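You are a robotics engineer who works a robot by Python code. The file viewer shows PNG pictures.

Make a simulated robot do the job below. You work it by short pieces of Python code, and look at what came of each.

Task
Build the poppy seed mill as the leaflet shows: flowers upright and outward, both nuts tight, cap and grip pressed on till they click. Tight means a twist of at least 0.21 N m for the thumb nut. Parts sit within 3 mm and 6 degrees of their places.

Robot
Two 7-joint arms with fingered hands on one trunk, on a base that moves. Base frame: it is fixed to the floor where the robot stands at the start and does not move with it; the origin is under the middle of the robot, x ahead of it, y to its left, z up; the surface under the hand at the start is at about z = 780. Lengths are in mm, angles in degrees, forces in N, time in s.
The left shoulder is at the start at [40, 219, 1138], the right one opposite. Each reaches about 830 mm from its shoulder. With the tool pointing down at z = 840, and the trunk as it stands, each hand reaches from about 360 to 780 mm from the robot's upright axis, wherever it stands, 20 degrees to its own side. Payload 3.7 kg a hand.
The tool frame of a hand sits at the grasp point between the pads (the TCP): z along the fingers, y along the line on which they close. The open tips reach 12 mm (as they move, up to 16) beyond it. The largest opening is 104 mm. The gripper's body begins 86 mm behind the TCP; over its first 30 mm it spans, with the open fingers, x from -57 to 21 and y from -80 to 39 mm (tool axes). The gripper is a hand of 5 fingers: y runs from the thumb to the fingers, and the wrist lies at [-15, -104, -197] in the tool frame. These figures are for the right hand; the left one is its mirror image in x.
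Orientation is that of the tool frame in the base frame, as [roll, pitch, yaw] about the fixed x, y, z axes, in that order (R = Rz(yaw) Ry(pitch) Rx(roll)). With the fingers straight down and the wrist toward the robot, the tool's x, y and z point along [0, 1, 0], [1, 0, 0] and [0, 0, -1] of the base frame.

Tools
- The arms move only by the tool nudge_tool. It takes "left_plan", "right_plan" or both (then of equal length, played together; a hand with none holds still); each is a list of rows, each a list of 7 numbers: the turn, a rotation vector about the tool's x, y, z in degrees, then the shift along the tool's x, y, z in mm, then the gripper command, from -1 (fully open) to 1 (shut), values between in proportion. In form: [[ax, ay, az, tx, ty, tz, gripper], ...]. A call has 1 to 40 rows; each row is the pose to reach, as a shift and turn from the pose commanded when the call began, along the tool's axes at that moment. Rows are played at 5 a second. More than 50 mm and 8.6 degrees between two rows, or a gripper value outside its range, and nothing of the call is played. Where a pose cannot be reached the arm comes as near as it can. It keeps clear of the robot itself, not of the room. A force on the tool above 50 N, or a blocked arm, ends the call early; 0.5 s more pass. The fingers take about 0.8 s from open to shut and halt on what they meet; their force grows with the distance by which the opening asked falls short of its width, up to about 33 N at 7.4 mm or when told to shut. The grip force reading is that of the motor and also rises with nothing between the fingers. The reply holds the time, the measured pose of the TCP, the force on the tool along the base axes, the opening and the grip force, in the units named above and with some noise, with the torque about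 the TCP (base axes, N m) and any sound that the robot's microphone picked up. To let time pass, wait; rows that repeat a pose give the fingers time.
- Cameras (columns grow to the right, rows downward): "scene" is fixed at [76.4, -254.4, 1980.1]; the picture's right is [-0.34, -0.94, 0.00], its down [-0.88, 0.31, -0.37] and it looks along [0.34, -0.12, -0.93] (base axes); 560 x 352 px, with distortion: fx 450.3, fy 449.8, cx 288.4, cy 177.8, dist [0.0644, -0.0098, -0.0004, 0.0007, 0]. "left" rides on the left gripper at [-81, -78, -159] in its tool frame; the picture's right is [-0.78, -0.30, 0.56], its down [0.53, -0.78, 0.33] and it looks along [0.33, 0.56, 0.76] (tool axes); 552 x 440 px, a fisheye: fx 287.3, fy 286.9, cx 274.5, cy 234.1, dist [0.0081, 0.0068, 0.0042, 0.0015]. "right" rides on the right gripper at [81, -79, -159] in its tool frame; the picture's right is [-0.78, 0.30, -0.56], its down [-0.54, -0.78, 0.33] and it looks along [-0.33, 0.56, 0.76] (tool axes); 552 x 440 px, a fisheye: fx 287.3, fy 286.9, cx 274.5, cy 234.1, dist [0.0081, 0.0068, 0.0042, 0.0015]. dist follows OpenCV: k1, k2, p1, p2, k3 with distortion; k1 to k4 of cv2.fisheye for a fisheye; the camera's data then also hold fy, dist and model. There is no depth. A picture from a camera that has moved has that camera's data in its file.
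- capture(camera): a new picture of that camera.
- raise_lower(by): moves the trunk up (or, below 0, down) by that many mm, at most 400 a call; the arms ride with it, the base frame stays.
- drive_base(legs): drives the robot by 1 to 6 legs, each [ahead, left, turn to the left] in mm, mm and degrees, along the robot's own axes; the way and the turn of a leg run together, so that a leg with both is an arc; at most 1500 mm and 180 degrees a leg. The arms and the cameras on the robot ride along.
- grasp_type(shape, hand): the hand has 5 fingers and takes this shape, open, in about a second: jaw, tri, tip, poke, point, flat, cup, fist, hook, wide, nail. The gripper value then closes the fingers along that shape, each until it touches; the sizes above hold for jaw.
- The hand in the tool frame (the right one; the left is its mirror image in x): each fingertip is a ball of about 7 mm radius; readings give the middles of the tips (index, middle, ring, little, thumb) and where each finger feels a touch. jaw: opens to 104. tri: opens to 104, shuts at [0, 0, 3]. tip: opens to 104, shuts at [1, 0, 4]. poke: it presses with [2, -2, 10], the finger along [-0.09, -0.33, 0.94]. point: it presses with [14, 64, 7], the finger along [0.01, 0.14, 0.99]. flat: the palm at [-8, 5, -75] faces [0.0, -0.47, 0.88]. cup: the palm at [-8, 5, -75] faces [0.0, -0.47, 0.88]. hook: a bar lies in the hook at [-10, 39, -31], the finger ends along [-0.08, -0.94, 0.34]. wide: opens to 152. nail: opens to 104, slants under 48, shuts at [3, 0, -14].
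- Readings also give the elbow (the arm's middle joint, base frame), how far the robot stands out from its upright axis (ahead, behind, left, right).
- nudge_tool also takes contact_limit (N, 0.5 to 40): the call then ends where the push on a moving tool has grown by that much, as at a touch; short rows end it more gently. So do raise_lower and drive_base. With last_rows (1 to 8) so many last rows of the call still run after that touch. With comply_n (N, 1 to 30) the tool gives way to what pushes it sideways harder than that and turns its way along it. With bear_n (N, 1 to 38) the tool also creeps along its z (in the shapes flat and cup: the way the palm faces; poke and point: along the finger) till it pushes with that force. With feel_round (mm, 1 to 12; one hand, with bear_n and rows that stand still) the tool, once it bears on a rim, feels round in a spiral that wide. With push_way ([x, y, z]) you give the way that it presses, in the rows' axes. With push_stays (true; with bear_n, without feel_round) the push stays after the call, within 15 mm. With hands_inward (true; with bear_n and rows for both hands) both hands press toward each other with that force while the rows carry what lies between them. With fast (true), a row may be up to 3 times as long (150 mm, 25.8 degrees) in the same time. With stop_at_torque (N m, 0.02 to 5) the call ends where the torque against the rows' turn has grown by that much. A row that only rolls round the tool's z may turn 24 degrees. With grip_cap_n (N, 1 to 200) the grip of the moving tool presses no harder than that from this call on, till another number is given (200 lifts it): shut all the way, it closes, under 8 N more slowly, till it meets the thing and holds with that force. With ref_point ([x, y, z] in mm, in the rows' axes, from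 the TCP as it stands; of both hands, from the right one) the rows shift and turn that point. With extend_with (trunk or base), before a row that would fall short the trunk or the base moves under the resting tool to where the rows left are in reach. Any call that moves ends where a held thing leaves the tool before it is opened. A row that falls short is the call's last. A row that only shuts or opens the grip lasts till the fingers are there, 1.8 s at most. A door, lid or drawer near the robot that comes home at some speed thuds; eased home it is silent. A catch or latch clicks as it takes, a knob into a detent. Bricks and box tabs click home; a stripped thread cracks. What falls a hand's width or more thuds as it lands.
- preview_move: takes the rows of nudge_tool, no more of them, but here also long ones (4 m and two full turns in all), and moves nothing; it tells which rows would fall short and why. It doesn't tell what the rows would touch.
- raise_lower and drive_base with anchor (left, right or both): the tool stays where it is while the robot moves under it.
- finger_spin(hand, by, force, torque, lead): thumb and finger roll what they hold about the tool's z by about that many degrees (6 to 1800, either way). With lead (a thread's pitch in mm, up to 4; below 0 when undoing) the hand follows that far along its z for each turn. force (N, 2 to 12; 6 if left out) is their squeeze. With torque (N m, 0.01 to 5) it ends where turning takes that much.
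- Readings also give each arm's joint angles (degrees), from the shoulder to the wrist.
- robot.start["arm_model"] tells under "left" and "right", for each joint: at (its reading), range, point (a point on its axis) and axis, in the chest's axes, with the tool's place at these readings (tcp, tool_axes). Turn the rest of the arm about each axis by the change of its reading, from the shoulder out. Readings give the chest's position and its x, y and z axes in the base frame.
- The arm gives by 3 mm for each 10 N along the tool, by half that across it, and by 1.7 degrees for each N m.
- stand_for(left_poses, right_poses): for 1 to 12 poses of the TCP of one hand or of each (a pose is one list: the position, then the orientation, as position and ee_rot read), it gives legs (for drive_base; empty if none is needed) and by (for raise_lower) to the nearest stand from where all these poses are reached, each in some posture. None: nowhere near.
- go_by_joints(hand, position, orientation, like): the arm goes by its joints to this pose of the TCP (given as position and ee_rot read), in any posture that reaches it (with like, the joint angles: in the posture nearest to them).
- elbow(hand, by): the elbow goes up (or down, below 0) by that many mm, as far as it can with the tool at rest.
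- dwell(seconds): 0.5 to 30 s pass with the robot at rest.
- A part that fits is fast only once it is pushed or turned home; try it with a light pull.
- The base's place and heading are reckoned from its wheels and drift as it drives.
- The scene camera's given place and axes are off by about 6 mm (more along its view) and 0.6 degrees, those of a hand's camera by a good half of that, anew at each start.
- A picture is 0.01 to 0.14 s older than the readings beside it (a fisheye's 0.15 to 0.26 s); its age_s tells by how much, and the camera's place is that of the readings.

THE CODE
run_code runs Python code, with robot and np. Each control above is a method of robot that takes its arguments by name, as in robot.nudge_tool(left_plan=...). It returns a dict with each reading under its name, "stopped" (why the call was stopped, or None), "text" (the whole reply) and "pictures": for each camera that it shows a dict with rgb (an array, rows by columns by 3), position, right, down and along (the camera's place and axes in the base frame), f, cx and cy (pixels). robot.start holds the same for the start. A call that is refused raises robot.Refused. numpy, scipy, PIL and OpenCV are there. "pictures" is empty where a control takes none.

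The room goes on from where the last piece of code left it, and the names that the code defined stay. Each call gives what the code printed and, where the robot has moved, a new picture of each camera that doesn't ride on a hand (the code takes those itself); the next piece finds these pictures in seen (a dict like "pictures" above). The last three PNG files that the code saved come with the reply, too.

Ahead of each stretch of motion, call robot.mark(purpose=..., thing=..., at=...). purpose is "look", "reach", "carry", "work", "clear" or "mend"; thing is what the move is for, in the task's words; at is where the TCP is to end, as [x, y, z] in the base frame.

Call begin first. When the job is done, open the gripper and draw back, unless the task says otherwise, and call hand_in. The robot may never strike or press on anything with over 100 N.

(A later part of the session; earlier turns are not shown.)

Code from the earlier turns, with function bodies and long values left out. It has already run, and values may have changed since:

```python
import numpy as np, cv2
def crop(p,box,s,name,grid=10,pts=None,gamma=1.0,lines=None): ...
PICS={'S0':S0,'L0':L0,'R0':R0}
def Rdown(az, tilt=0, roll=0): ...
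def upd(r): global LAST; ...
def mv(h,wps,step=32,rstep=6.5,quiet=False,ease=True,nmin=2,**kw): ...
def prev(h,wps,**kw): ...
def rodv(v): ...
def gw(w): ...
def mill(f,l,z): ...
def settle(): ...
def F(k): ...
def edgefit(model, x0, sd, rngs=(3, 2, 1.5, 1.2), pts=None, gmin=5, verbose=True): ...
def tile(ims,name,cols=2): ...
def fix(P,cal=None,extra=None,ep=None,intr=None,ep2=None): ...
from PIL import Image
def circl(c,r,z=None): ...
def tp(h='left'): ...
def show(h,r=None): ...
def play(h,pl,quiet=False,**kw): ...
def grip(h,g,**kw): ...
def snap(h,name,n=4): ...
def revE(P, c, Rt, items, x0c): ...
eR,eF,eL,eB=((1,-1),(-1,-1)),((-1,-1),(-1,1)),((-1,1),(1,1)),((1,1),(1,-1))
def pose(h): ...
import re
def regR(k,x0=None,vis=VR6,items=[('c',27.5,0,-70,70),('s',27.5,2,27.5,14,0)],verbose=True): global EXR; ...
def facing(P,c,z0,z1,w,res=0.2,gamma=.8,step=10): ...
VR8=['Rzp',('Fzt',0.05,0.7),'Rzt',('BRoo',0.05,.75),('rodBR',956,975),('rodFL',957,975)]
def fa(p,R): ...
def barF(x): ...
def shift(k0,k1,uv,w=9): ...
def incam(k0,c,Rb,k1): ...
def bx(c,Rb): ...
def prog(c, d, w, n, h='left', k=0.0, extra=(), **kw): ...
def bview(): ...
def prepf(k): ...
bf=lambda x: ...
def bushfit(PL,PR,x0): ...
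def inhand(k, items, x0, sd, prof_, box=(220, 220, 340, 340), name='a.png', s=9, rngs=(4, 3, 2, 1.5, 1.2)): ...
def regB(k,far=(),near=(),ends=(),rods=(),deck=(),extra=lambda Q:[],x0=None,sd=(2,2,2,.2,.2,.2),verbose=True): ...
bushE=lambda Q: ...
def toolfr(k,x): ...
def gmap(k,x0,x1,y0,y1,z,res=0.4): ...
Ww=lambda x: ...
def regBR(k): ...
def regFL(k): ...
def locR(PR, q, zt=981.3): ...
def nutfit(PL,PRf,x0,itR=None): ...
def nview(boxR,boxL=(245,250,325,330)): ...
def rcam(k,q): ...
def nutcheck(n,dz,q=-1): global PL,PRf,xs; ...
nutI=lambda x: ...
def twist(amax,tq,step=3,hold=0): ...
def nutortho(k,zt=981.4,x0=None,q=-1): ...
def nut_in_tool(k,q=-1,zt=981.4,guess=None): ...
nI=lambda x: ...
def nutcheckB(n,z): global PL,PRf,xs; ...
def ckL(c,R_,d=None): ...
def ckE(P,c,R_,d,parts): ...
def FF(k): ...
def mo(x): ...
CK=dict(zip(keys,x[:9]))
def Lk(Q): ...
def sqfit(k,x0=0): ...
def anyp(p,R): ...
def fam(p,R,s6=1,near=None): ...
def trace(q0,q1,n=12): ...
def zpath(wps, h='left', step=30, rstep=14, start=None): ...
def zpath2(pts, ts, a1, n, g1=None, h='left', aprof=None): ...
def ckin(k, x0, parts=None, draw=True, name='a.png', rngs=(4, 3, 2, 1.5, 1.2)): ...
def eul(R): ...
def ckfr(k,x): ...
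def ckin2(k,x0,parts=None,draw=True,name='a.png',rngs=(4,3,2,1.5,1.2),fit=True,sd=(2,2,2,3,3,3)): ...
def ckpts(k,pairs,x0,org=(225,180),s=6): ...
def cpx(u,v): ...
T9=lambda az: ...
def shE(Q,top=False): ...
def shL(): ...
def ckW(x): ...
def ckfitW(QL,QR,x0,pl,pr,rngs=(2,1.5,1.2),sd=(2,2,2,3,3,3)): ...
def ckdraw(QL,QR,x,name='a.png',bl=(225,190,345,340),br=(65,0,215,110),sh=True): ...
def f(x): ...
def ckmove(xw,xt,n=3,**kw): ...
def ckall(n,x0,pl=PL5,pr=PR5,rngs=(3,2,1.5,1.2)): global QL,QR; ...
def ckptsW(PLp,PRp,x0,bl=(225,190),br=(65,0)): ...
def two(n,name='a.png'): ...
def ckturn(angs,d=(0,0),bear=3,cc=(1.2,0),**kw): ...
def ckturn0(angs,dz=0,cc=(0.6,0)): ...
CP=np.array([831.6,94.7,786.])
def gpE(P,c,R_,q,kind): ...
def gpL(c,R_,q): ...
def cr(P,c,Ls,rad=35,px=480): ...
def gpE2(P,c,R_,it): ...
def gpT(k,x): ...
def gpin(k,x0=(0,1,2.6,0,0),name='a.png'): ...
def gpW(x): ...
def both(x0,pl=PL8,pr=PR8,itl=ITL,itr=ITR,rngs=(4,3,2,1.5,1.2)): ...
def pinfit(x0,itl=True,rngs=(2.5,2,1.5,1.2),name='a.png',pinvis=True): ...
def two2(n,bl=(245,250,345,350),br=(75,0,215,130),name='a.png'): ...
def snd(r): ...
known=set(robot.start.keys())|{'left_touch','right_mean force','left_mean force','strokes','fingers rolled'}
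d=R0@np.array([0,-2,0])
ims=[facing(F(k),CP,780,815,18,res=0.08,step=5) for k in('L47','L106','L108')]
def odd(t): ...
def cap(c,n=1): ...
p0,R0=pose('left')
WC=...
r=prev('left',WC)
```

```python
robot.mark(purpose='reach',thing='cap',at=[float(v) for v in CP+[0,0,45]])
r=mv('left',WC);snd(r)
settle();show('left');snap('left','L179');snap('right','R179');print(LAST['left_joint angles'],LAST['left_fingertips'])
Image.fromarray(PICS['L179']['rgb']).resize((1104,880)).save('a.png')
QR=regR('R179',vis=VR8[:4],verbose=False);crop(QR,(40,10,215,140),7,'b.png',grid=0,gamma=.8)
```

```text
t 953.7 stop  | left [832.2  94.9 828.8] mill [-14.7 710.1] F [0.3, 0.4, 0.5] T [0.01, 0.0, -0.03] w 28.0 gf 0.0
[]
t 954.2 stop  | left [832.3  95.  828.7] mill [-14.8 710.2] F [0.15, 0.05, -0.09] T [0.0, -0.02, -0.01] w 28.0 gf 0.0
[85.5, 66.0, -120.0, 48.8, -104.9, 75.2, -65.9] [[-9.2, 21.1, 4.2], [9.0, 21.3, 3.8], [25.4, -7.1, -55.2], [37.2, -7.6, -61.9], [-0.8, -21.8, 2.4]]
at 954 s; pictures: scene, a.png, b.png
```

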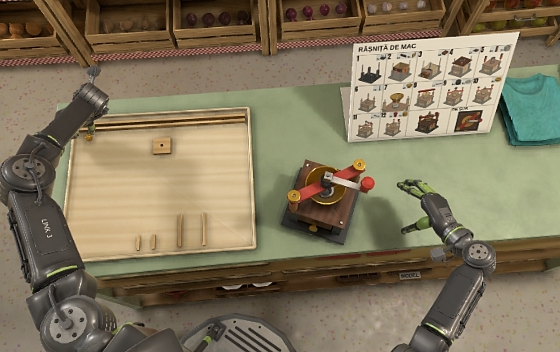

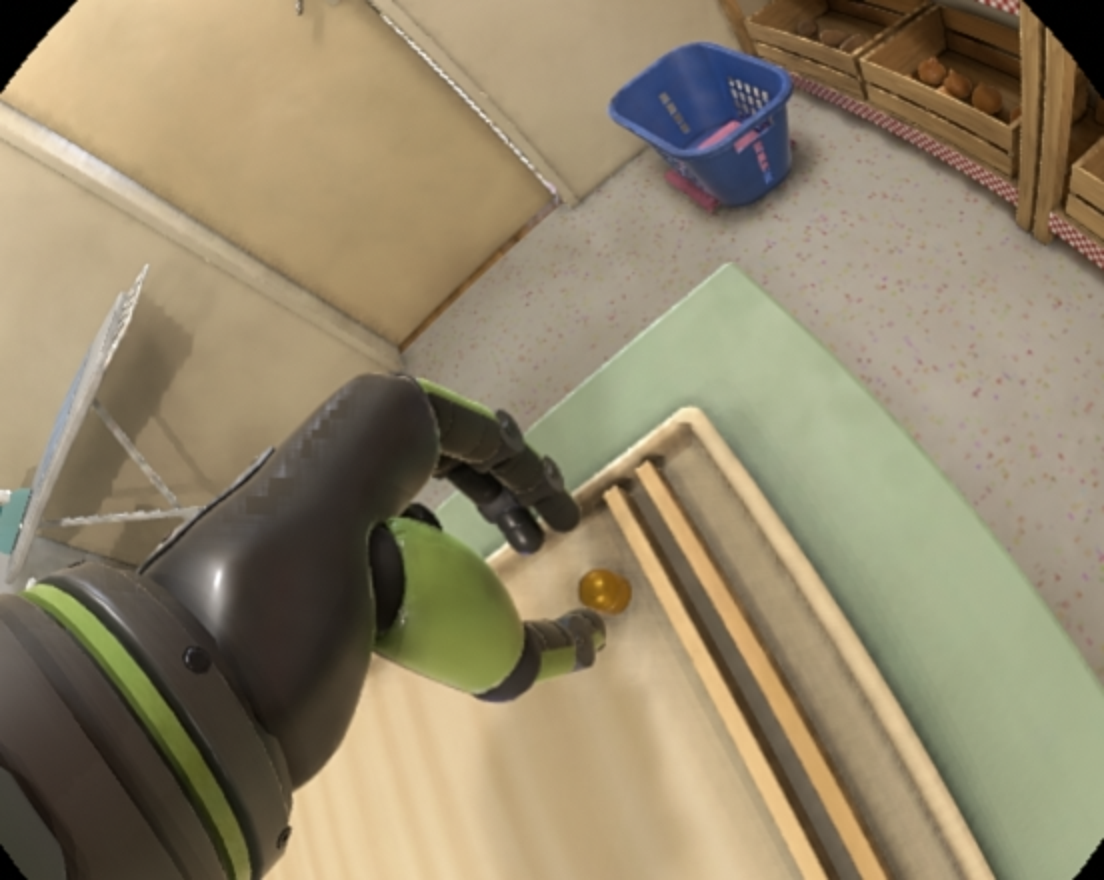

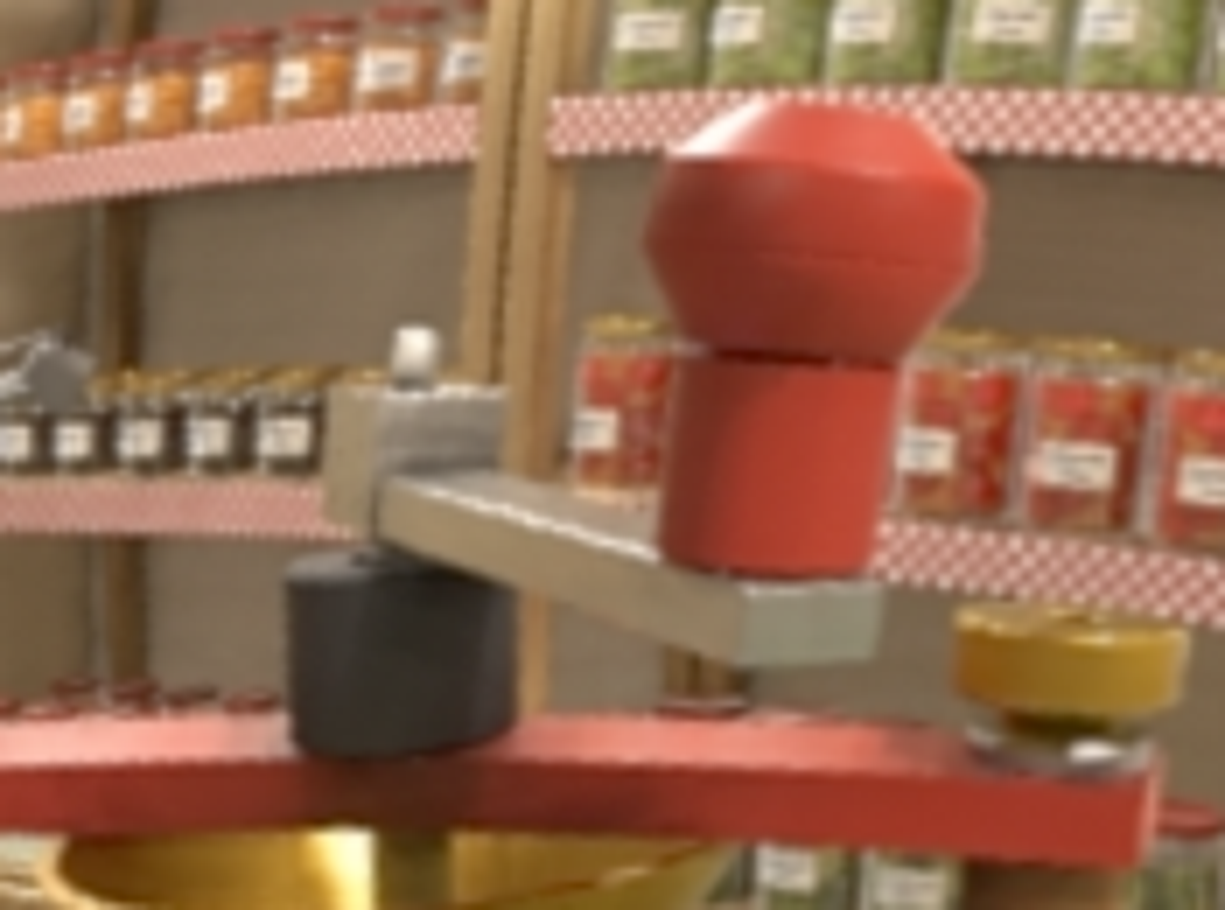

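```python
def cpE(P,c,R_,q,bot=(-75,75),dome=(-80,80)):
    r,hc,hd=q  # wall height hc, dome height hd
    E=revE(P,c,R_,[('c',r,0,bot[0],bot[1],10)],0) if bot else []
    S=np.diag([r,r,hd]);o=c+R_@[0,0,hc];pl=np.linalg.solve(S,R_.T@(P['position']-o));D=np.linalg.norm(pl);v=pl/D
    e1=np.array([0,0,1.])-v*v[2];e1/=np.linalg.norm(e1);e2=np.cross(v,e1);t=np.radians(np.linspace(*dome,14))
    X=v/D+np.sqrt(1-1/D**2)*(np.cos(t)[:,None]*e1+np.sin(t)[:,None]*e2)
    return E+[(P,o+X@S@R_.T)]
ks=['L179','L106','L47','L28'];Ps=[FF(k) for k in ks]
y=edgefit(lambda y:sum([cpE(P_,np.r_[y[2*i:2*i+2],786.7],np.eye(3),y[8:]) for i,P_ in enumerate(Ps)],[]),[*CP[:2]]*4+[8.6,9,7],[3]*8+[1,3,3],rngs=(4,3,2,1.5,1.2))
CQ=y[8:];CP1=np.r_[y[:2],786.7]
tile([cr(P_,CP+[0,0,8],[e for _,e in cpE(P_,np.r_[y[2*i:2*i+2],786.7],np.eye(3),CQ)],rad=20,px=370) for i,P_ in enumerate(Ps)],'a.png',4)
tile([gmap('L179',790,880,50,150,z,res=0.2) for z in (787,799)],'b.png',2)
```

```text
x [831.37  94.43 830.32  93.46 827.15  92.42 830.39  93.35   8.65   9.94   8.29] sd [0.21 0.28 0.22 0.4  0.52 0.36 0.26 0.29 0.22 1.39 1.57]
  edge res ['0.0/0.2/10', '0.0/0.3/14', '0.0/0.2/10', '-0.0/0.3/14', '-0.0/0.2/10', '-0.2/0.4/14', '0.0/0.1/10', '-0.1/0.3/14']
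at 954 s; pictures: a.png, b.png
```

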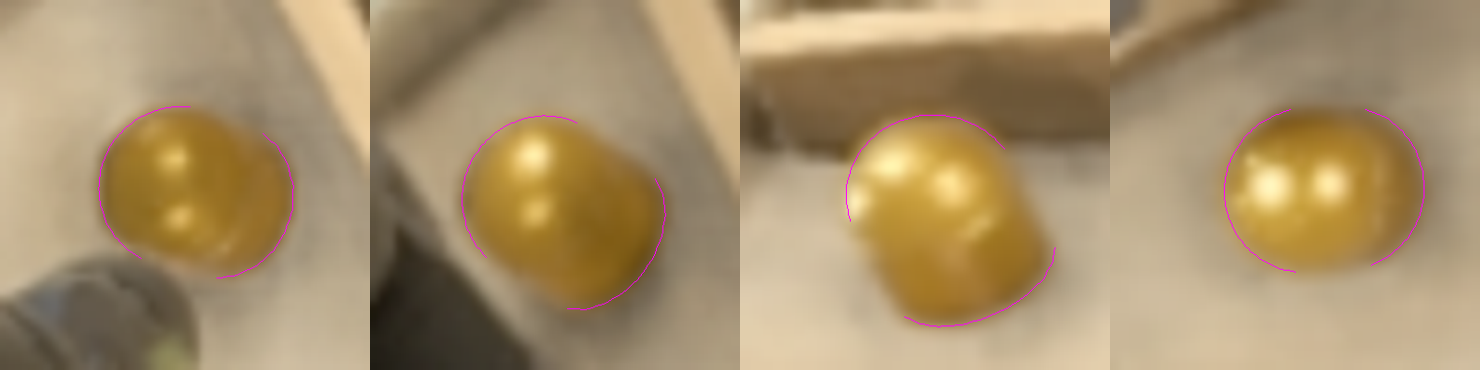

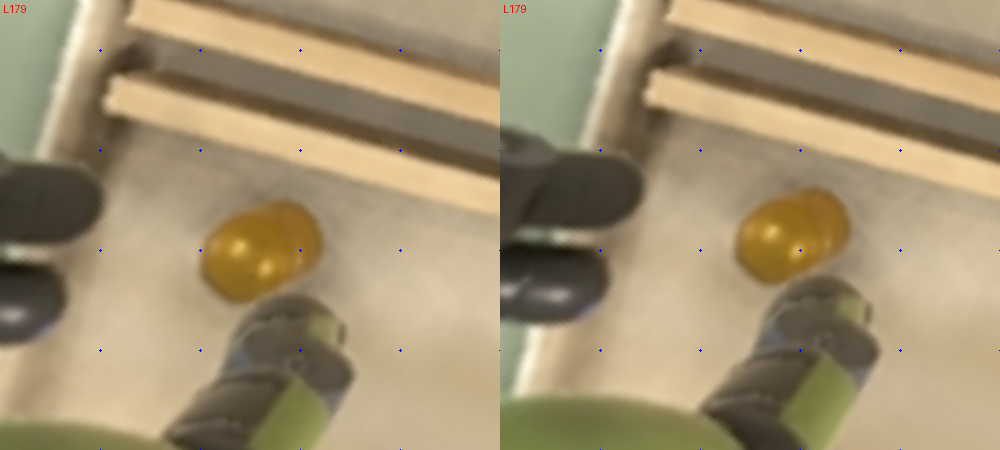

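```python
p0,R0=pose('left');pm=tp('left')[0];tg=np.array([830.8,92.2,800.6]);d=tg-pm
robot.mark(purpose='reach',thing='cap',at=[float(v) for v in tg])
r=play('left',[(p0+d*[s,s,t],R0,gw(w_)) for s,t,w_ in ((.6,.15,25),(1,.35,25),(1,.52,25),(1,.68,25),(1,.82,25),(1,.93,25),(1,1,25))],contact_limit=3)
settle();snap('left','L180');show('left');print(LAST['left_fingertips'])
def cpT(k,x):
    pt,Rt=PICS[k]['tool'];R_=Rt@rodv([x[3],x[4],0])@np.diag([1,-1,-1.]);return pt+Rt@np.array(x[:3])-R_@[0,0,10],R_
def cpin(k,x0,sd=(2,2,.7,.5,.5),name='a.png',bot=(-70,70),dome=(-70,70)):
    A=fix(prepf(k));x=edgefit(lambda x:cpE(A,*cpT(k,x),CQ,bot,dome),x0,list(sd),rngs=(3,2,1.5,1.2));c,R_=cpT(k,x);cr(A,c+[0,0,8],[e for _,e in cpE(A,c,R_,CQ,bot,dome)],rad=40,px=700).save(name);return x
xc=cpin('L180',[.3,2,tp('left')[0][2]-796.7,0,0])
```

```text
t 956.0 stop  | left [830.4  92.3 800.7] mill [-14.6 706.9] F [0.1, 0.3, -0.1] T [-0.01, -0.03, -0.01] w 25.9 gf 0.1
t 956.5 stop  | left [830.3  92.2 800.8] mill [-14.6 706.8] F [0.03, 0.08, -0.11] T [0.04, 0.02, 0.0] w 25.9 gf 0.0
[[-9.4, 19.6, 4.3], [9.8, 20.7, 4.0], [25.3, -6.5, -55.3], [37.2, -7.6, -61.9], [-0.6, -21.5, 3.1]]
x [-0.07  2.57  3.93  0.05 -0.03] sd [0.35 0.35 0.64 0.5  0.5 ]
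  edge res ['0.2/0.3/10', '0.1/0.3/14']
at 956 s; pictures: scene, a.png
```

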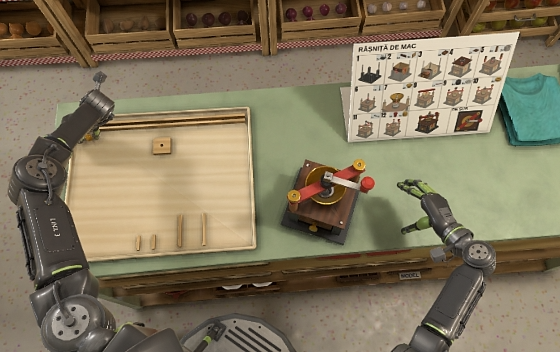

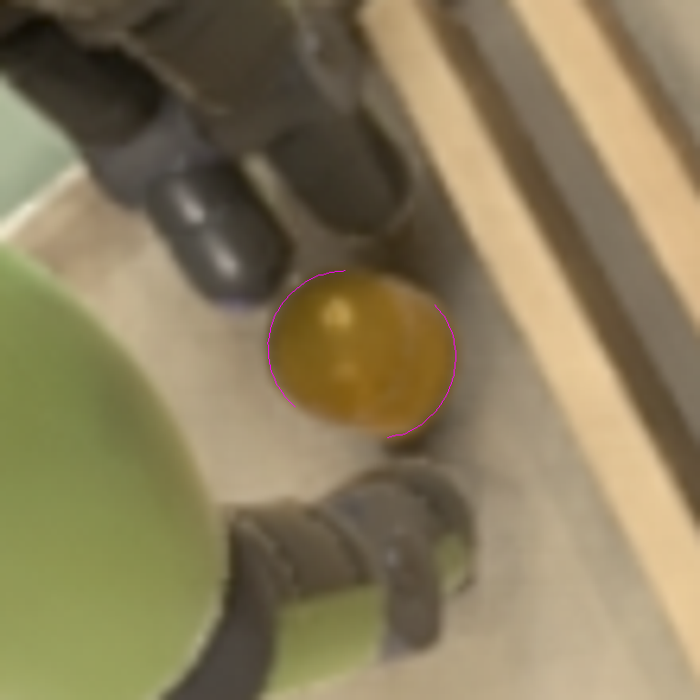

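```python
p0,R0=pose('left')
play('left',[(p0-[0,0,.8],R0,gw(25)),(p0-[0,0,.8],R0,1)],grip_cap_n=7)
if LAST['left_gripper_force']<5: grip('left',1)
p0,R0=pose('left')
robot.mark(purpose='carry',thing='cap',at=[float(v) for v in mill(0,0,1040)])
play('left',[(p0+[0,0,z],R0,1) for z in (3,10,22,34)])
settle();snap('left','L181');show('left');print(LAST['left_fingertips'])
xc=cpin('L181',[0,2.3,3.3,0,0],sd=(2,2,.7,4,4),bot=(-60,50),dome=(-60,60))
WM=[([790,50,900],Rdown(62),1),([620,-190,1040],Rdown(25),1),([470,-400,1072],Rdown(-12),1),(mill(0,0,1040),Rdown(-25),1)]
r=prev('left',WM)
```

```text
t 957.7 stop  | left [831.3  91.4 799.8] mill [-13.3 706.7] F [-0.2, 0.9, -0.2] T [0.04, -0.01, 0.01] w 11.4 gf 4.4
    left_touch : [[-5.3, 7.6, 3.1], [5.9, 8.7, 2.4], None, None, [0.4, -8.0, 4.9]]
t 958.4 stop  | left [831.4  91.3 799.9] mill [-13.1 706.7] F [0.04, 0.21, 0.1] T [-0.01, -0.01, 0.02] w 9.5 gf 5.9
    left_touch : [[-6.0, 7.8, 3.8], [5.9, 8.2, 2.5], None, None, [-0.7, -8.4, 4.0]]
t 959.7 stop  | left [829.4  92.1 834.4] mill [-15.2 706.1] F [0.4, 0.7, 0.0] T [0.04, -0.02, 0.0] w 11.1 gf 7.2
    left_touch : [[-6.1, 8.2, 2.8], [6.5, 8.6, 2.0], None, None, [-0.2, -8.4, 3.9]]
t 960.2 stop  | left [829.4  92.1 834.2] mill [-15.2 706.1] F [-0.09, -0.03, -0.33] T [0.0, -0.02, 0.02] w 11.1 gf 7.6
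    left_touch : [[-6.4, 7.5, 2.9], [5.4, 7.7, 2.1], None, None, [0.0, -8.5, 3.3]]
[[-8.5, 12.2, 4.3], [9.0, 12.3, 3.0], [25.5, -5.1, -65.2], [37.6, -5.6, -70.0], [-0.2, -12.7, 3.4]]
x [ 0.56  1.84  3.27 -0.61 -1.17] sd [0.42 0.43 0.66 3.41 3.07]
  edge res ['-0.1/0.4/9', '-0.1/0.6/14']
30 every row is in reach
left fingertips at the last pose, as now bent (base frame): [[416.0, -490.0, 1036.0], [424.0, -473.0, 1037.0], [415.0, -452.0, 1105.0], [419.0, -440.0, 1110.0], [397.0, -471.0, 1037.0]]
at 960 s; pictures: scene, a.png
```

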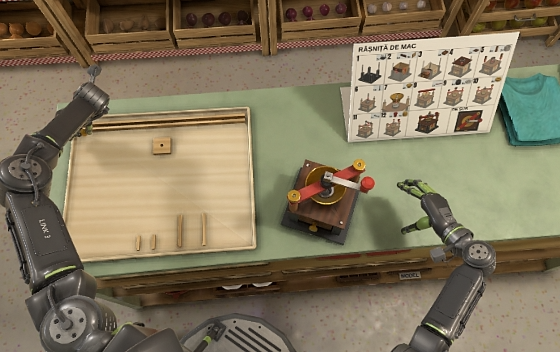

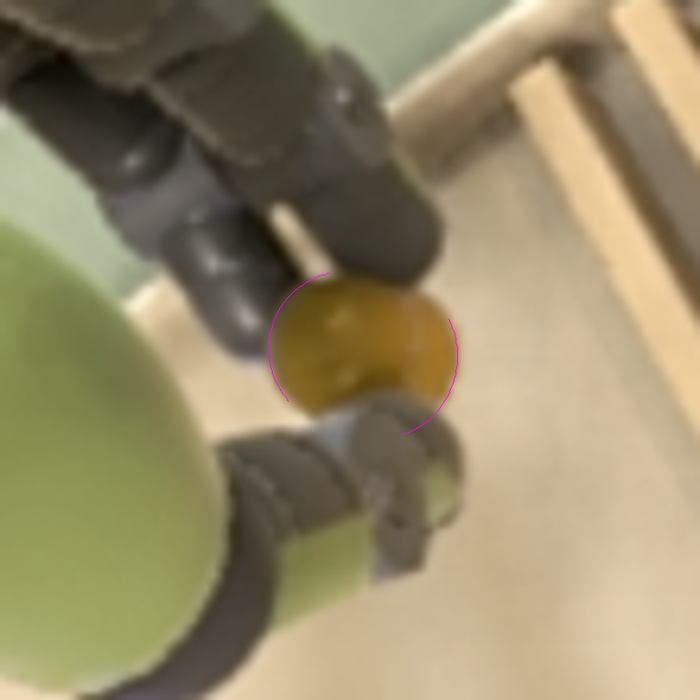

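```python
WM=[([790,50,900],Rdown(60),1),([620,-190,1040],Rdown(12),1),([470,-400,1068],Rdown(-38),1),(mill(-1,0,1038),Rdown(-55),1)]
r=prev('left',WM)
if 'every row' in r['text']:
    r=mv('left',WM);snd(r)
    settle();show('left');snap('left','L182');snap('right','R182');print(LAST['left_joint angles'],LAST['left_fingertips'])
    Image.fromarray(PICS['L182']['rgb']).resize((1104,880)).save('a.png')
    QR=regR('R182',vis=VR8[:4],verbose=False);crop(QR,(60,10,150,120),9,'b.png',grid=0,gamma=.8)
```

```text
30 every row is in reach
left fingertips at the last pose, as now bent (base frame): [[408.0, -491.0, 1034.0], [423.0, -480.0, 1035.0], [426.0, -457.0, 1103.0], [435.0, -450.0, 1108.0], [401.0, -465.0, 1035.0]]
t 967.2 stop  | left [ 408.4 -475.6 1037.3] mill [-1.2 -0.5] F [-0.5, 1.4, -0.8] T [0.01, -0.04, 0.01] w 11.2 gf 7.1
    left_touch : [[-6.1, 8.3, 2.7], [6.4, 8.3, 3.7], None, None, [1.0, -6.7, 2.6]]
[]
t 967.7 stop  | left [ 408.5 -475.6 1037.3] mill [-1.1 -0.5] F [-0.11, -0.04, -0.19] T [0.02, 0.02, 0.02] w 11.2 gf 7.0
    left_touch : [[-6.5, 7.3, 2.8], [5.8, 7.6, 4.0], None, None, [1.6, -7.9, 2.9]]
[105.5, 20.6, -99.7, 88.8, -110.2, 71.6, -109.3] [[-8.8, 11.5, 4.8], [9.0, 12.3, 3.0], [24.6, -5.0, -66.0], [37.6, -5.6, -70.0], [0.4, -13.0, 3.5]]
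at 968 s; pictures: scene, a.png, b.png
```

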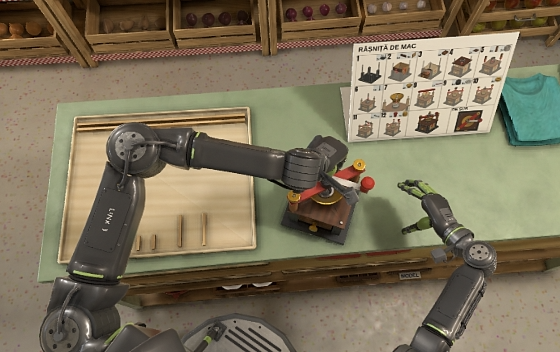

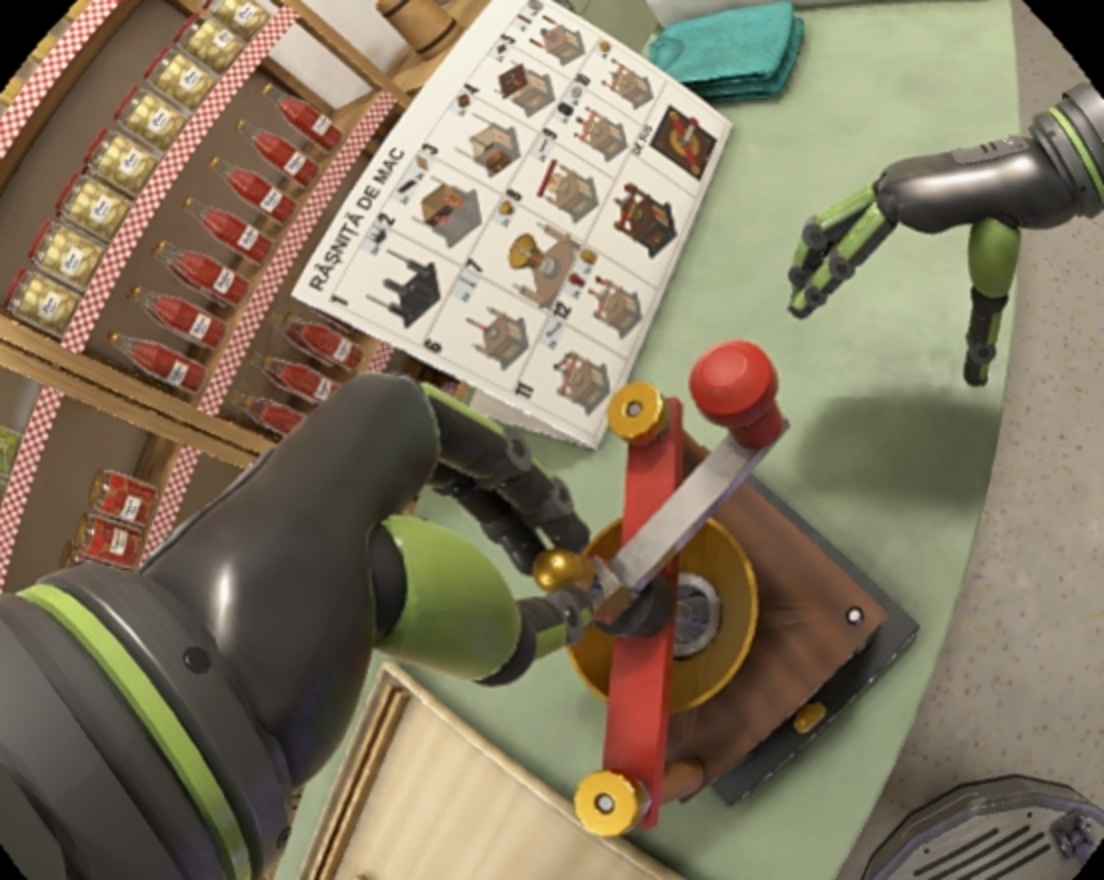

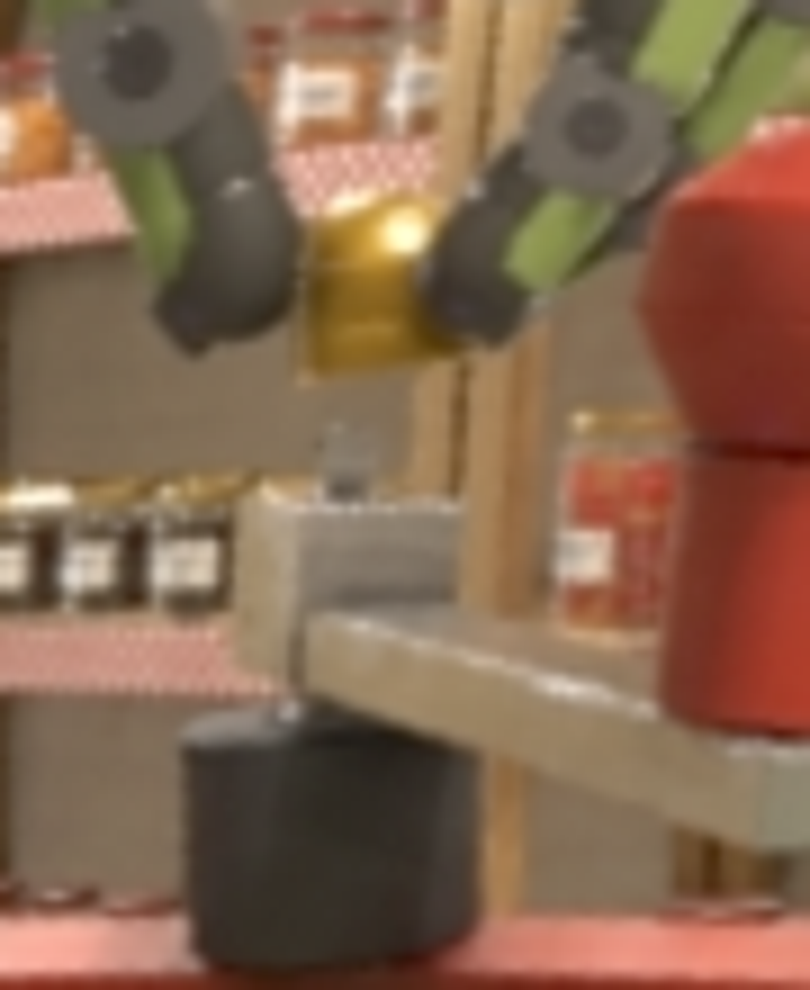

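```python
QL=regB('L182',far=[(-70,-25),(30,70)],near=[(-70,-25)],rods=[-1,1],deck=[(*eF,.05,.6)],x0=np.zeros(6),sd=(3,3,2,.2,.2,.2))
PL9=[('arm',-1,1,14,75),('arm',1,1,14,70),('top',[0]),('vert',[(1,-1)])]
PR9=[('top',[3]),('vert',[(-1,-1)]),('arm',-1,0,14,92),('end',1),('end',0)]
def stubE(Q,x): return revE(Q,mill(x[0],x[1],0),np.eye(3),[('s',2.9,1010.5,2.9,1015,0)],0)
xk3=edgefit(lambda x:ckE(QL,*ckW(x),CK,PL9)+ckE(QR,*ckW(x),CK,PR9),[-.3,0,991.5,-2,2.5,-5],[1.5,1.5,1.5,3,2,3],rngs=(3,2,1.5,1.2))
def capfit(x0,rngs=(3,2,1.5,1.2)):
    def mo(x):
        c,R_=gpW(x);return cpE(QL,c,R_,CQ,(-50,60),(-70,70))+cpE(QR,c,R_,CQ,(-70,30),(-50,20))[:1]+revE(QR,c,R_,[('s',CQ[0],1,CQ[0],6,-1)],0)+cpE(QR,c,R_,CQ,None,(-45,45))
    return edgefit(mo,x0,[3,3,3,8,8],rngs=rngs)
def capdraw(x,xk_,name='a.png'):
    c,R_=gpW(x);ck=ckW(xk_);st=[circl(mill(xk_[0],xk_[1],1016.5),2.9)]
    LL=lambda Q:[e for _,e in cpE(Q,c,R_,CQ,(-180,180),(-90,90))]+ckL(*ck)+st
    A=crop(QL,(255,255,335,330),10,None,grid=0,gamma=.7,lines=LL(QL));B=crop(QR,(75,20,130,95),11,None,grid=0,gamma=.8,lines=LL(QR))
    im=Image.new('RGB',(A.width+B.width,max(A.height,B.height)));im.paste(A,(0,0));im.paste(B,(A.width,0));im.save(name)
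xq=capfit([3,-1,1022.5,0,-6]);capdraw(xq,xk3)
crop(QL,(255,255,335,330),10,'b.png',grid=0,gamma=.7)
```

```text
x [ 0.78 -0.29  0.92  0.04 -0.22 -0.27] sd [0.77 0.91 0.6  0.18 0.16 0.11]
  edge res ['0.0/0.3/10', '0.3/0.3/10', '-0.1/0.1/10', '-0.4/0.5/10', '-0.1/0.4/10', '0.0/0.4/13']
x [  1.79   0.5  989.67  -1.17   1.61  -5.33] sd [0.28 0.21 0.34 1.05 0.23 0.33]
  edge res ['-0.1/0.4/12', '-0.1/0.2/12', '-0.1/0.3/6', '0.3/0.4/5', '-0.4/0.2/6', '0.6/0.7/2', '0.3/0.4/12', '-0.7/0.4/5', '0.0/0.2/5']
x [   3.43   -0.88 1020.92   -7.     -0.19] sd [0.31 0.3  0.22 2.11 2.36]
  edge res ['0.5/0.4/9', '0.4/0.5/14', '0.1/0.3/10', '-0.3/0.2/8', '0.1/0.5/13']
at 968 s; pictures: a.png, b.png
```

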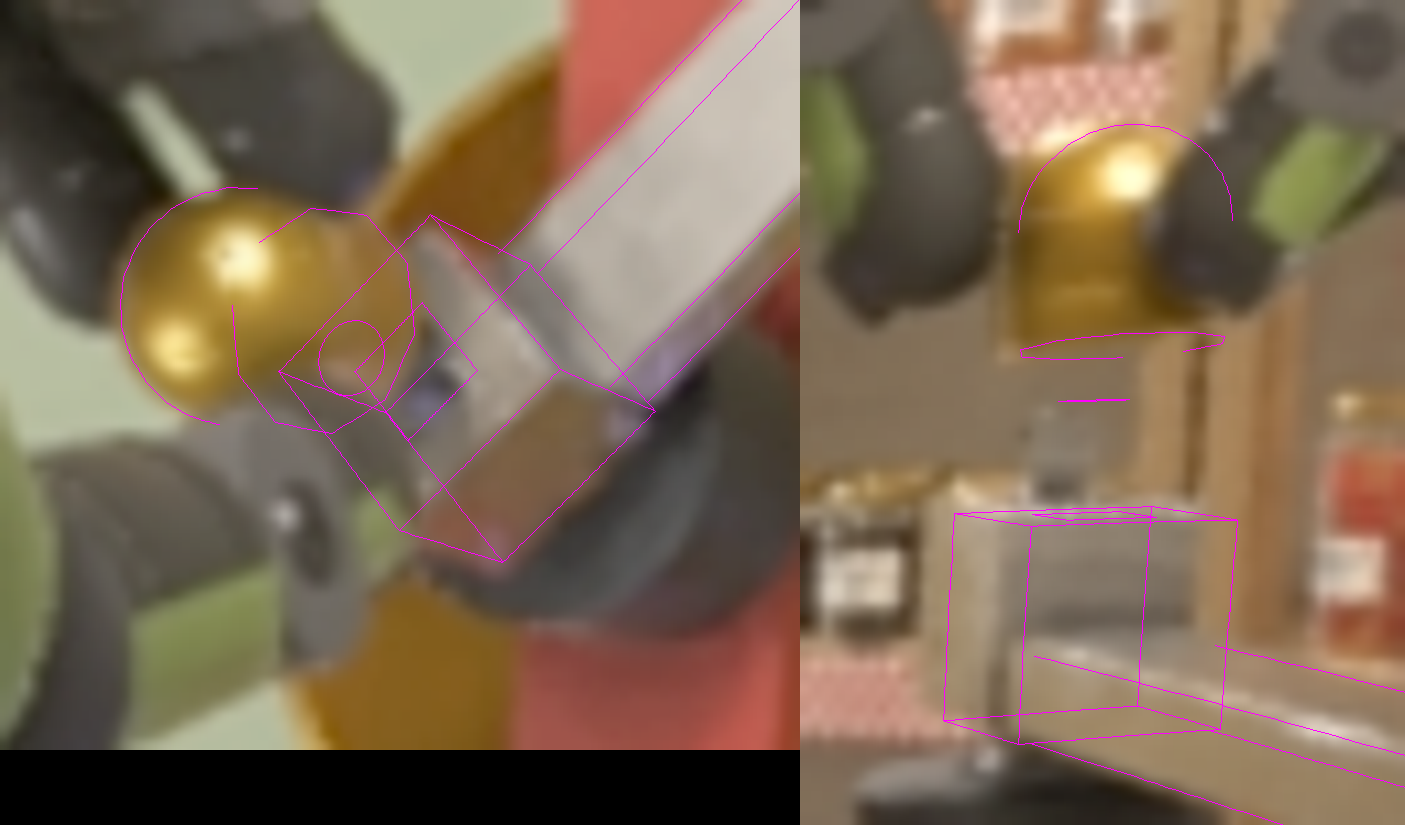

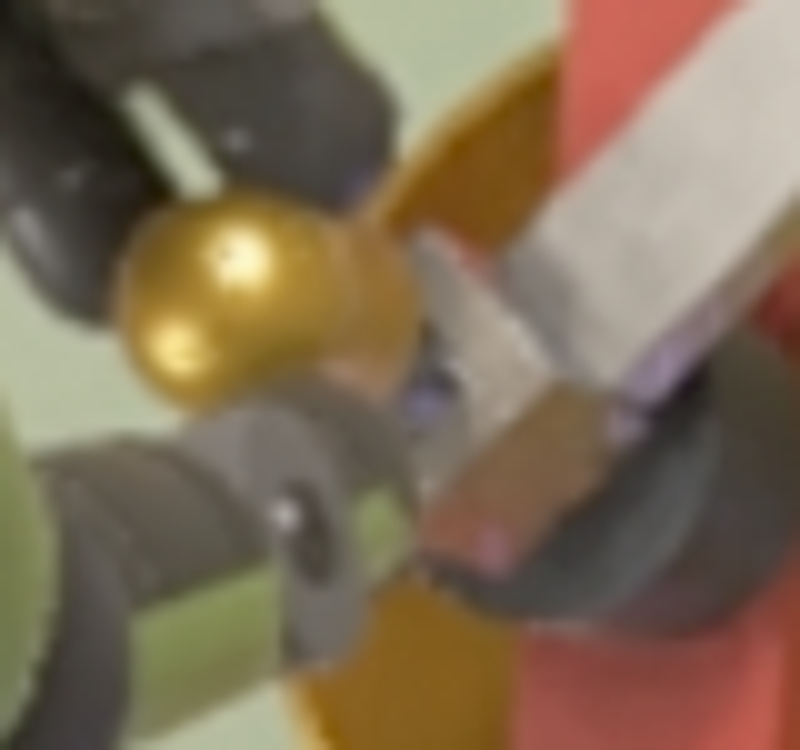

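```python
p0,R0=pose('left');d=mill(-3.3,0.7,0)-mill(0,0,0)
play('left',[(p0+d*.6-[0,0,.5],R0,1),(p0+d-[0,0,1.5],R0,1),(p0+d-[0,0,2.2],R0,1)])
settle();show('left');snap('left','L183');snap('right','R183');print(LAST['left_fingertips'])
def two3(n,name='a.png'):
    A=crop(fix(PICS['L%d'%n]),(255,255,335,330),10,None,grid=0,gamma=.7);B=crop(fix(PICS['R%d'%n]),(75,20,130,95),11,None,grid=0,gamma=.8)
    im=Image.new('RGB',(A.width+B.width,max(A.height,B.height)));im.paste(A,(0,0));im.paste(B,(A.width,0));im.save(name)
two3(183)
```

```text
t 968.6 stop  | left [ 405.3 -473.7 1036.7] mill [-4.8 -0.9] F [0.2, -0.2, -0.4] T [-0.01, 0.02, 0.0] w 11.2 gf 6.6
    left_touch : [[-6.5, 8.2, 3.7], [5.8, 8.6, 3.3], None, None, [1.2, -7.1, 2.9]]
t 969.1 stop  | left [ 404.9 -473.8 1036.3] mill [-5.1 -1.2] F [0.24, -0.13, -0.07] T [0.02, 0.01, 0.0] w 11.2 gf 7.3
    left_touch : [[-6.1, 7.7, 3.5], [6.0, 7.4, 4.0], None, None, [0.5, -7.3, 2.6]]
[[-8.8, 11.5, 4.8], [9.0, 12.3, 3.0], [24.6, -5.0, -66.0], [37.6, -5.6, -70.0], [0.4, -13.0, 3.5]]
at 969 s; pictures: scene, a.png
```

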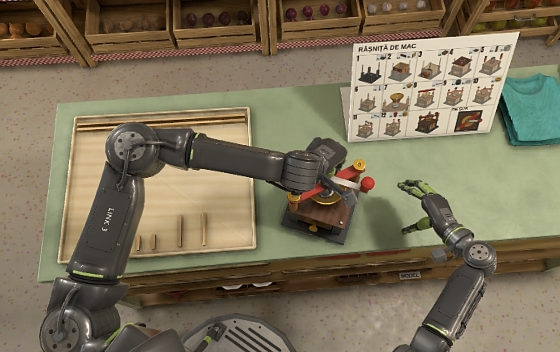

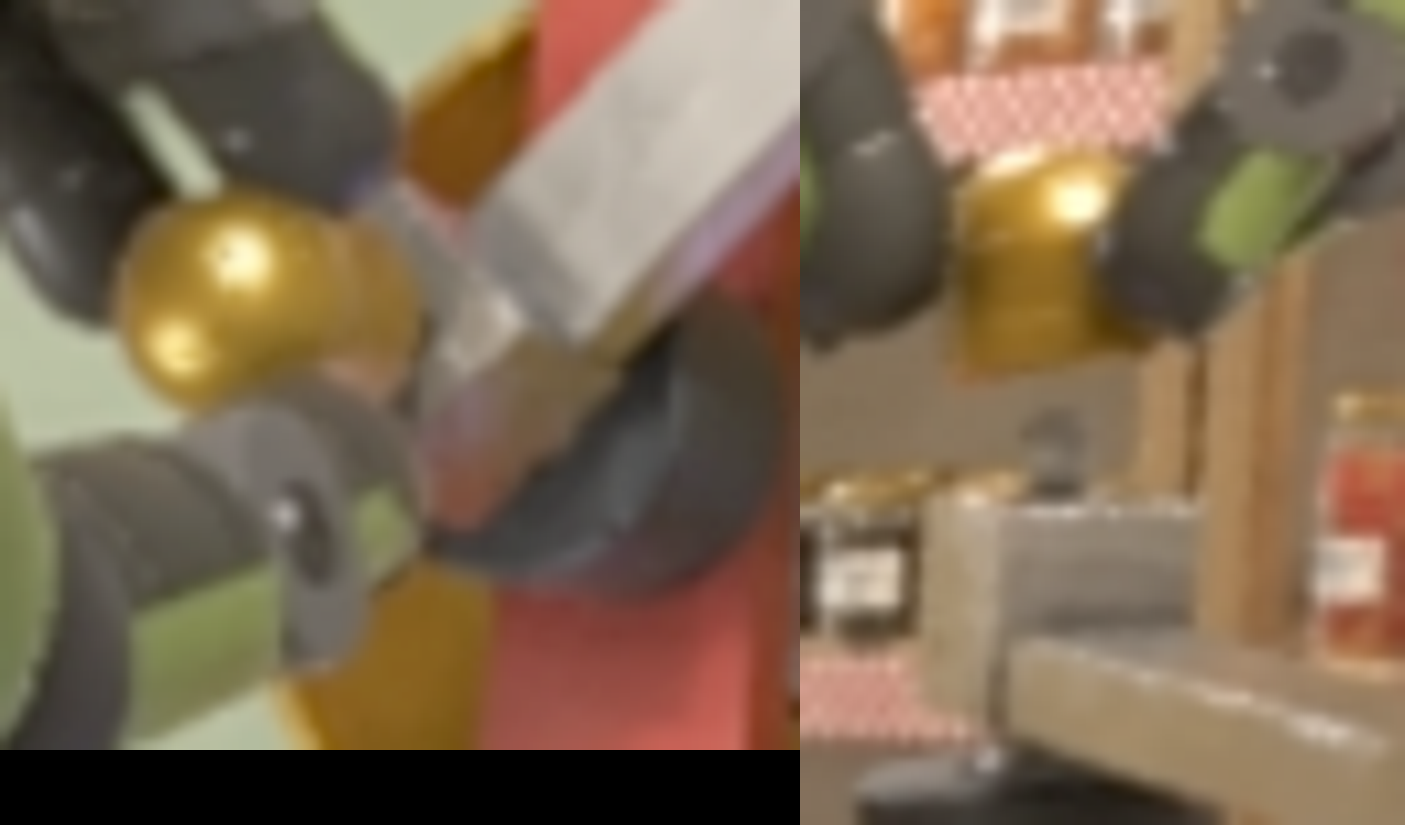

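```python
p0,R0=pose('left');d=mill(0.2,-0.6,0)-mill(0,0,0)
r=play('left',[(p0+d-[0,0,z],R0,1) for z in (1,2.2,3.4,4.6,6,7.5,9,10.5,12,13.5)],contact_limit=2.5);snd(r)
settle();show('left');snap('left','L184');snap('right','R184');print(LAST['left_fingertips']);two3(184)
```

```text
t 972.0 stop stopped in row 10 (left hand): the force on the tool changed by as muc | left [ 406.  -473.9 1024.1] mill [-4.1 -0.6] F [0.5, 0.1, 1.4] T [0.01, -0.02, 0.01] w 11.4 gf 6.9
    left_touch : [[-5.9, 7.9, 3.0], [5.4, 9.5, 4.0], None, None, [0.9, -7.2, 3.1]]
[]
t 972.6 stop  | left [ 406.1 -473.9 1024. ] mill [-4.  -0.5] F [-0.23, -0.35, 1.23] T [-0.02, -0.01, 0.0] w 11.4 gf 7.0
    left_touch : [[-7.0, 7.9, 2.5], [6.5, 9.3, 4.3], None, None, [1.2, -6.3, 2.5]]
[[-9.2, 12.3, 3.6], [9.0, 12.3, 3.0], [24.6, -5.0, -66.0], [37.6, -5.6, -70.0], [0.0, -12.6, 2.6]]
at 973 s; pictures: scene, a.png
```

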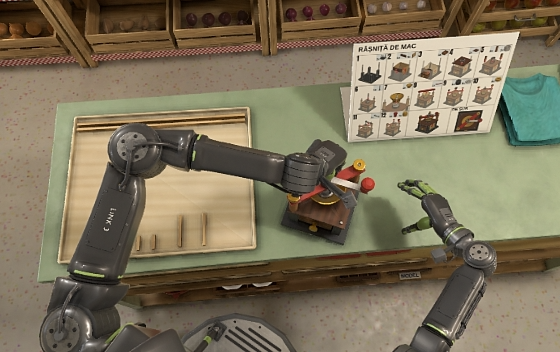

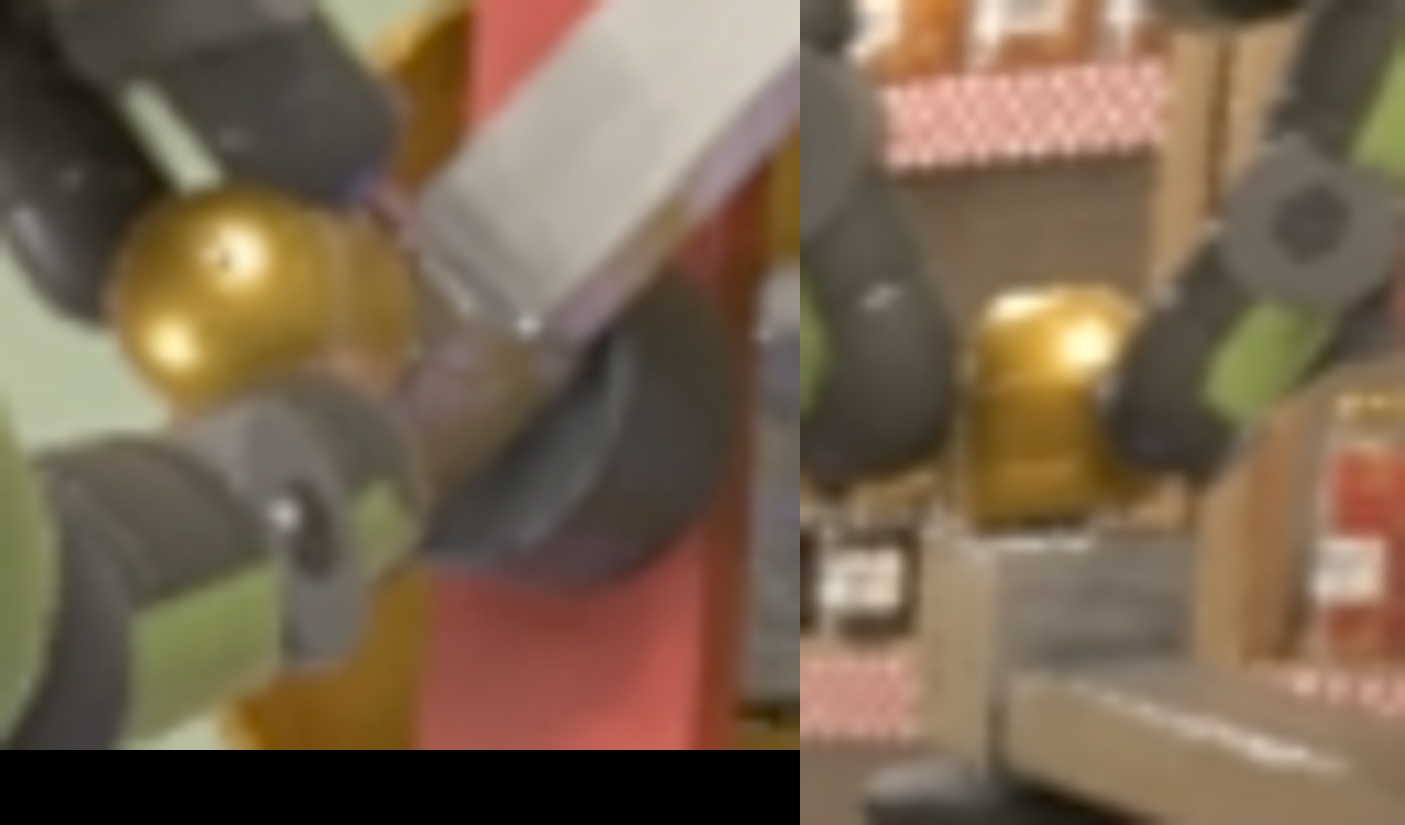

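```python
robot.mark(purpose='work',thing='cap',at=[float(v) for v in tp('left')[0]-[0,0,2]])
p0,R0=pose('left')
r=play('left',[(p0-[0,0,z],R0,1) for z in (0,0.5,1.5,2.5,3.5,4.5,5.5,6.5)],contact_limit=12,grip_cap_n=16);snd(r);print(odd(r['text']))
snap('left','L185',n=1);snap('right','R185',n=2);print(LAST['left_fingertips']);two3(185)
```

```text
t 974.3 stop  | left [ 405.8 -475.1 1021.4] mill [-3.5 -1.7] F [0.4, -0.7, 6.8] T [-0.02, -0.02, 0.01] w 10.3 gf 15.9
    left_touch : [[-5.9, 8.1, 3.3], [6.5, 8.9, 4.7], None, None, [0.7, -6.0, 1.1]]
[]
[]
[[-8.7, 11.7, 4.1], [9.0, 12.3, 3.0], [24.9, -3.5, -66.3], [37.6, -5.6, -70.0], [1.1, -11.2, 2.2]]
at 974 s; pictures: scene, a.png
```

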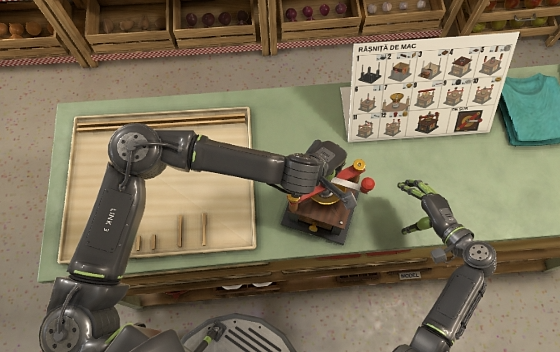

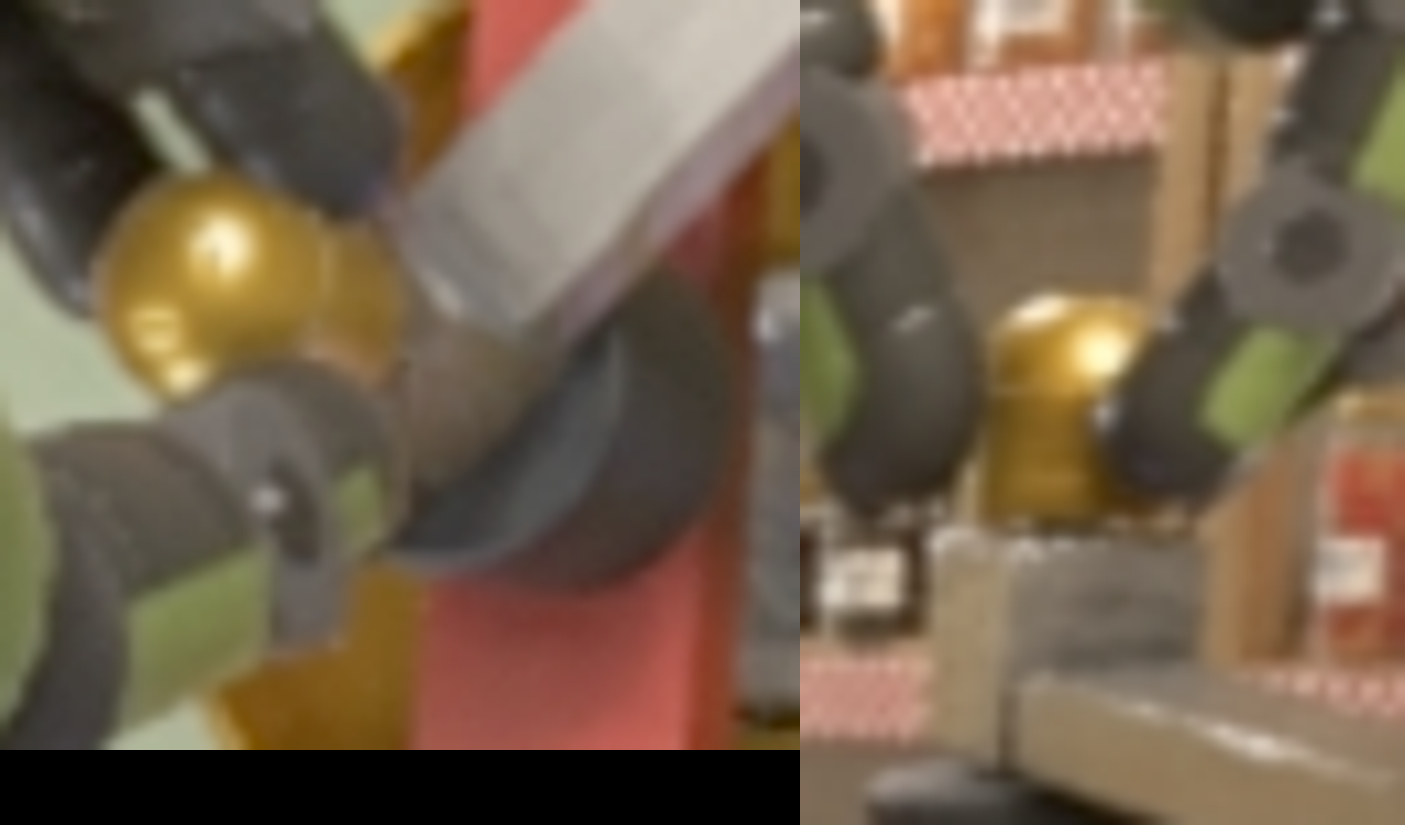

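```python
p0,R0=pose('left');d=mill(-1,0.8,0)-mill(0,0,0)
r=play('left',[(p0+d*z/5-[0,0,z],R0,1) for z in (1.5,3,4,5,5)]);snd(r);print(odd(r['text']))
snap('left','L186',n=1);snap('right','R186',n=2);print(LAST['left_fingertips']);two3(186)
```

```text
t 975.5 stop  | left [ 405.8 -474.7 1019.4] mill [-3.8 -1.4] F [-0.9, -0.2, 9.7] T [-0.07, 0.0, -0.04] w 10.4 gf 16.0
    left_touch : [[-6.2, 8.8, 5.0], [6.3, 9.4, 4.7], None, None, [-0.4, -5.5, 2.5]]
    heard : snap
['heard: snap']
['heard: snap']
[[-8.7, 9.7, 3.8], [9.0, 12.3, 3.0], [24.9, -3.5, -66.3], [37.6, -5.6, -70.0], [1.1, -11.2, 2.2]]
at 976 s; pictures: scene, a.png
```

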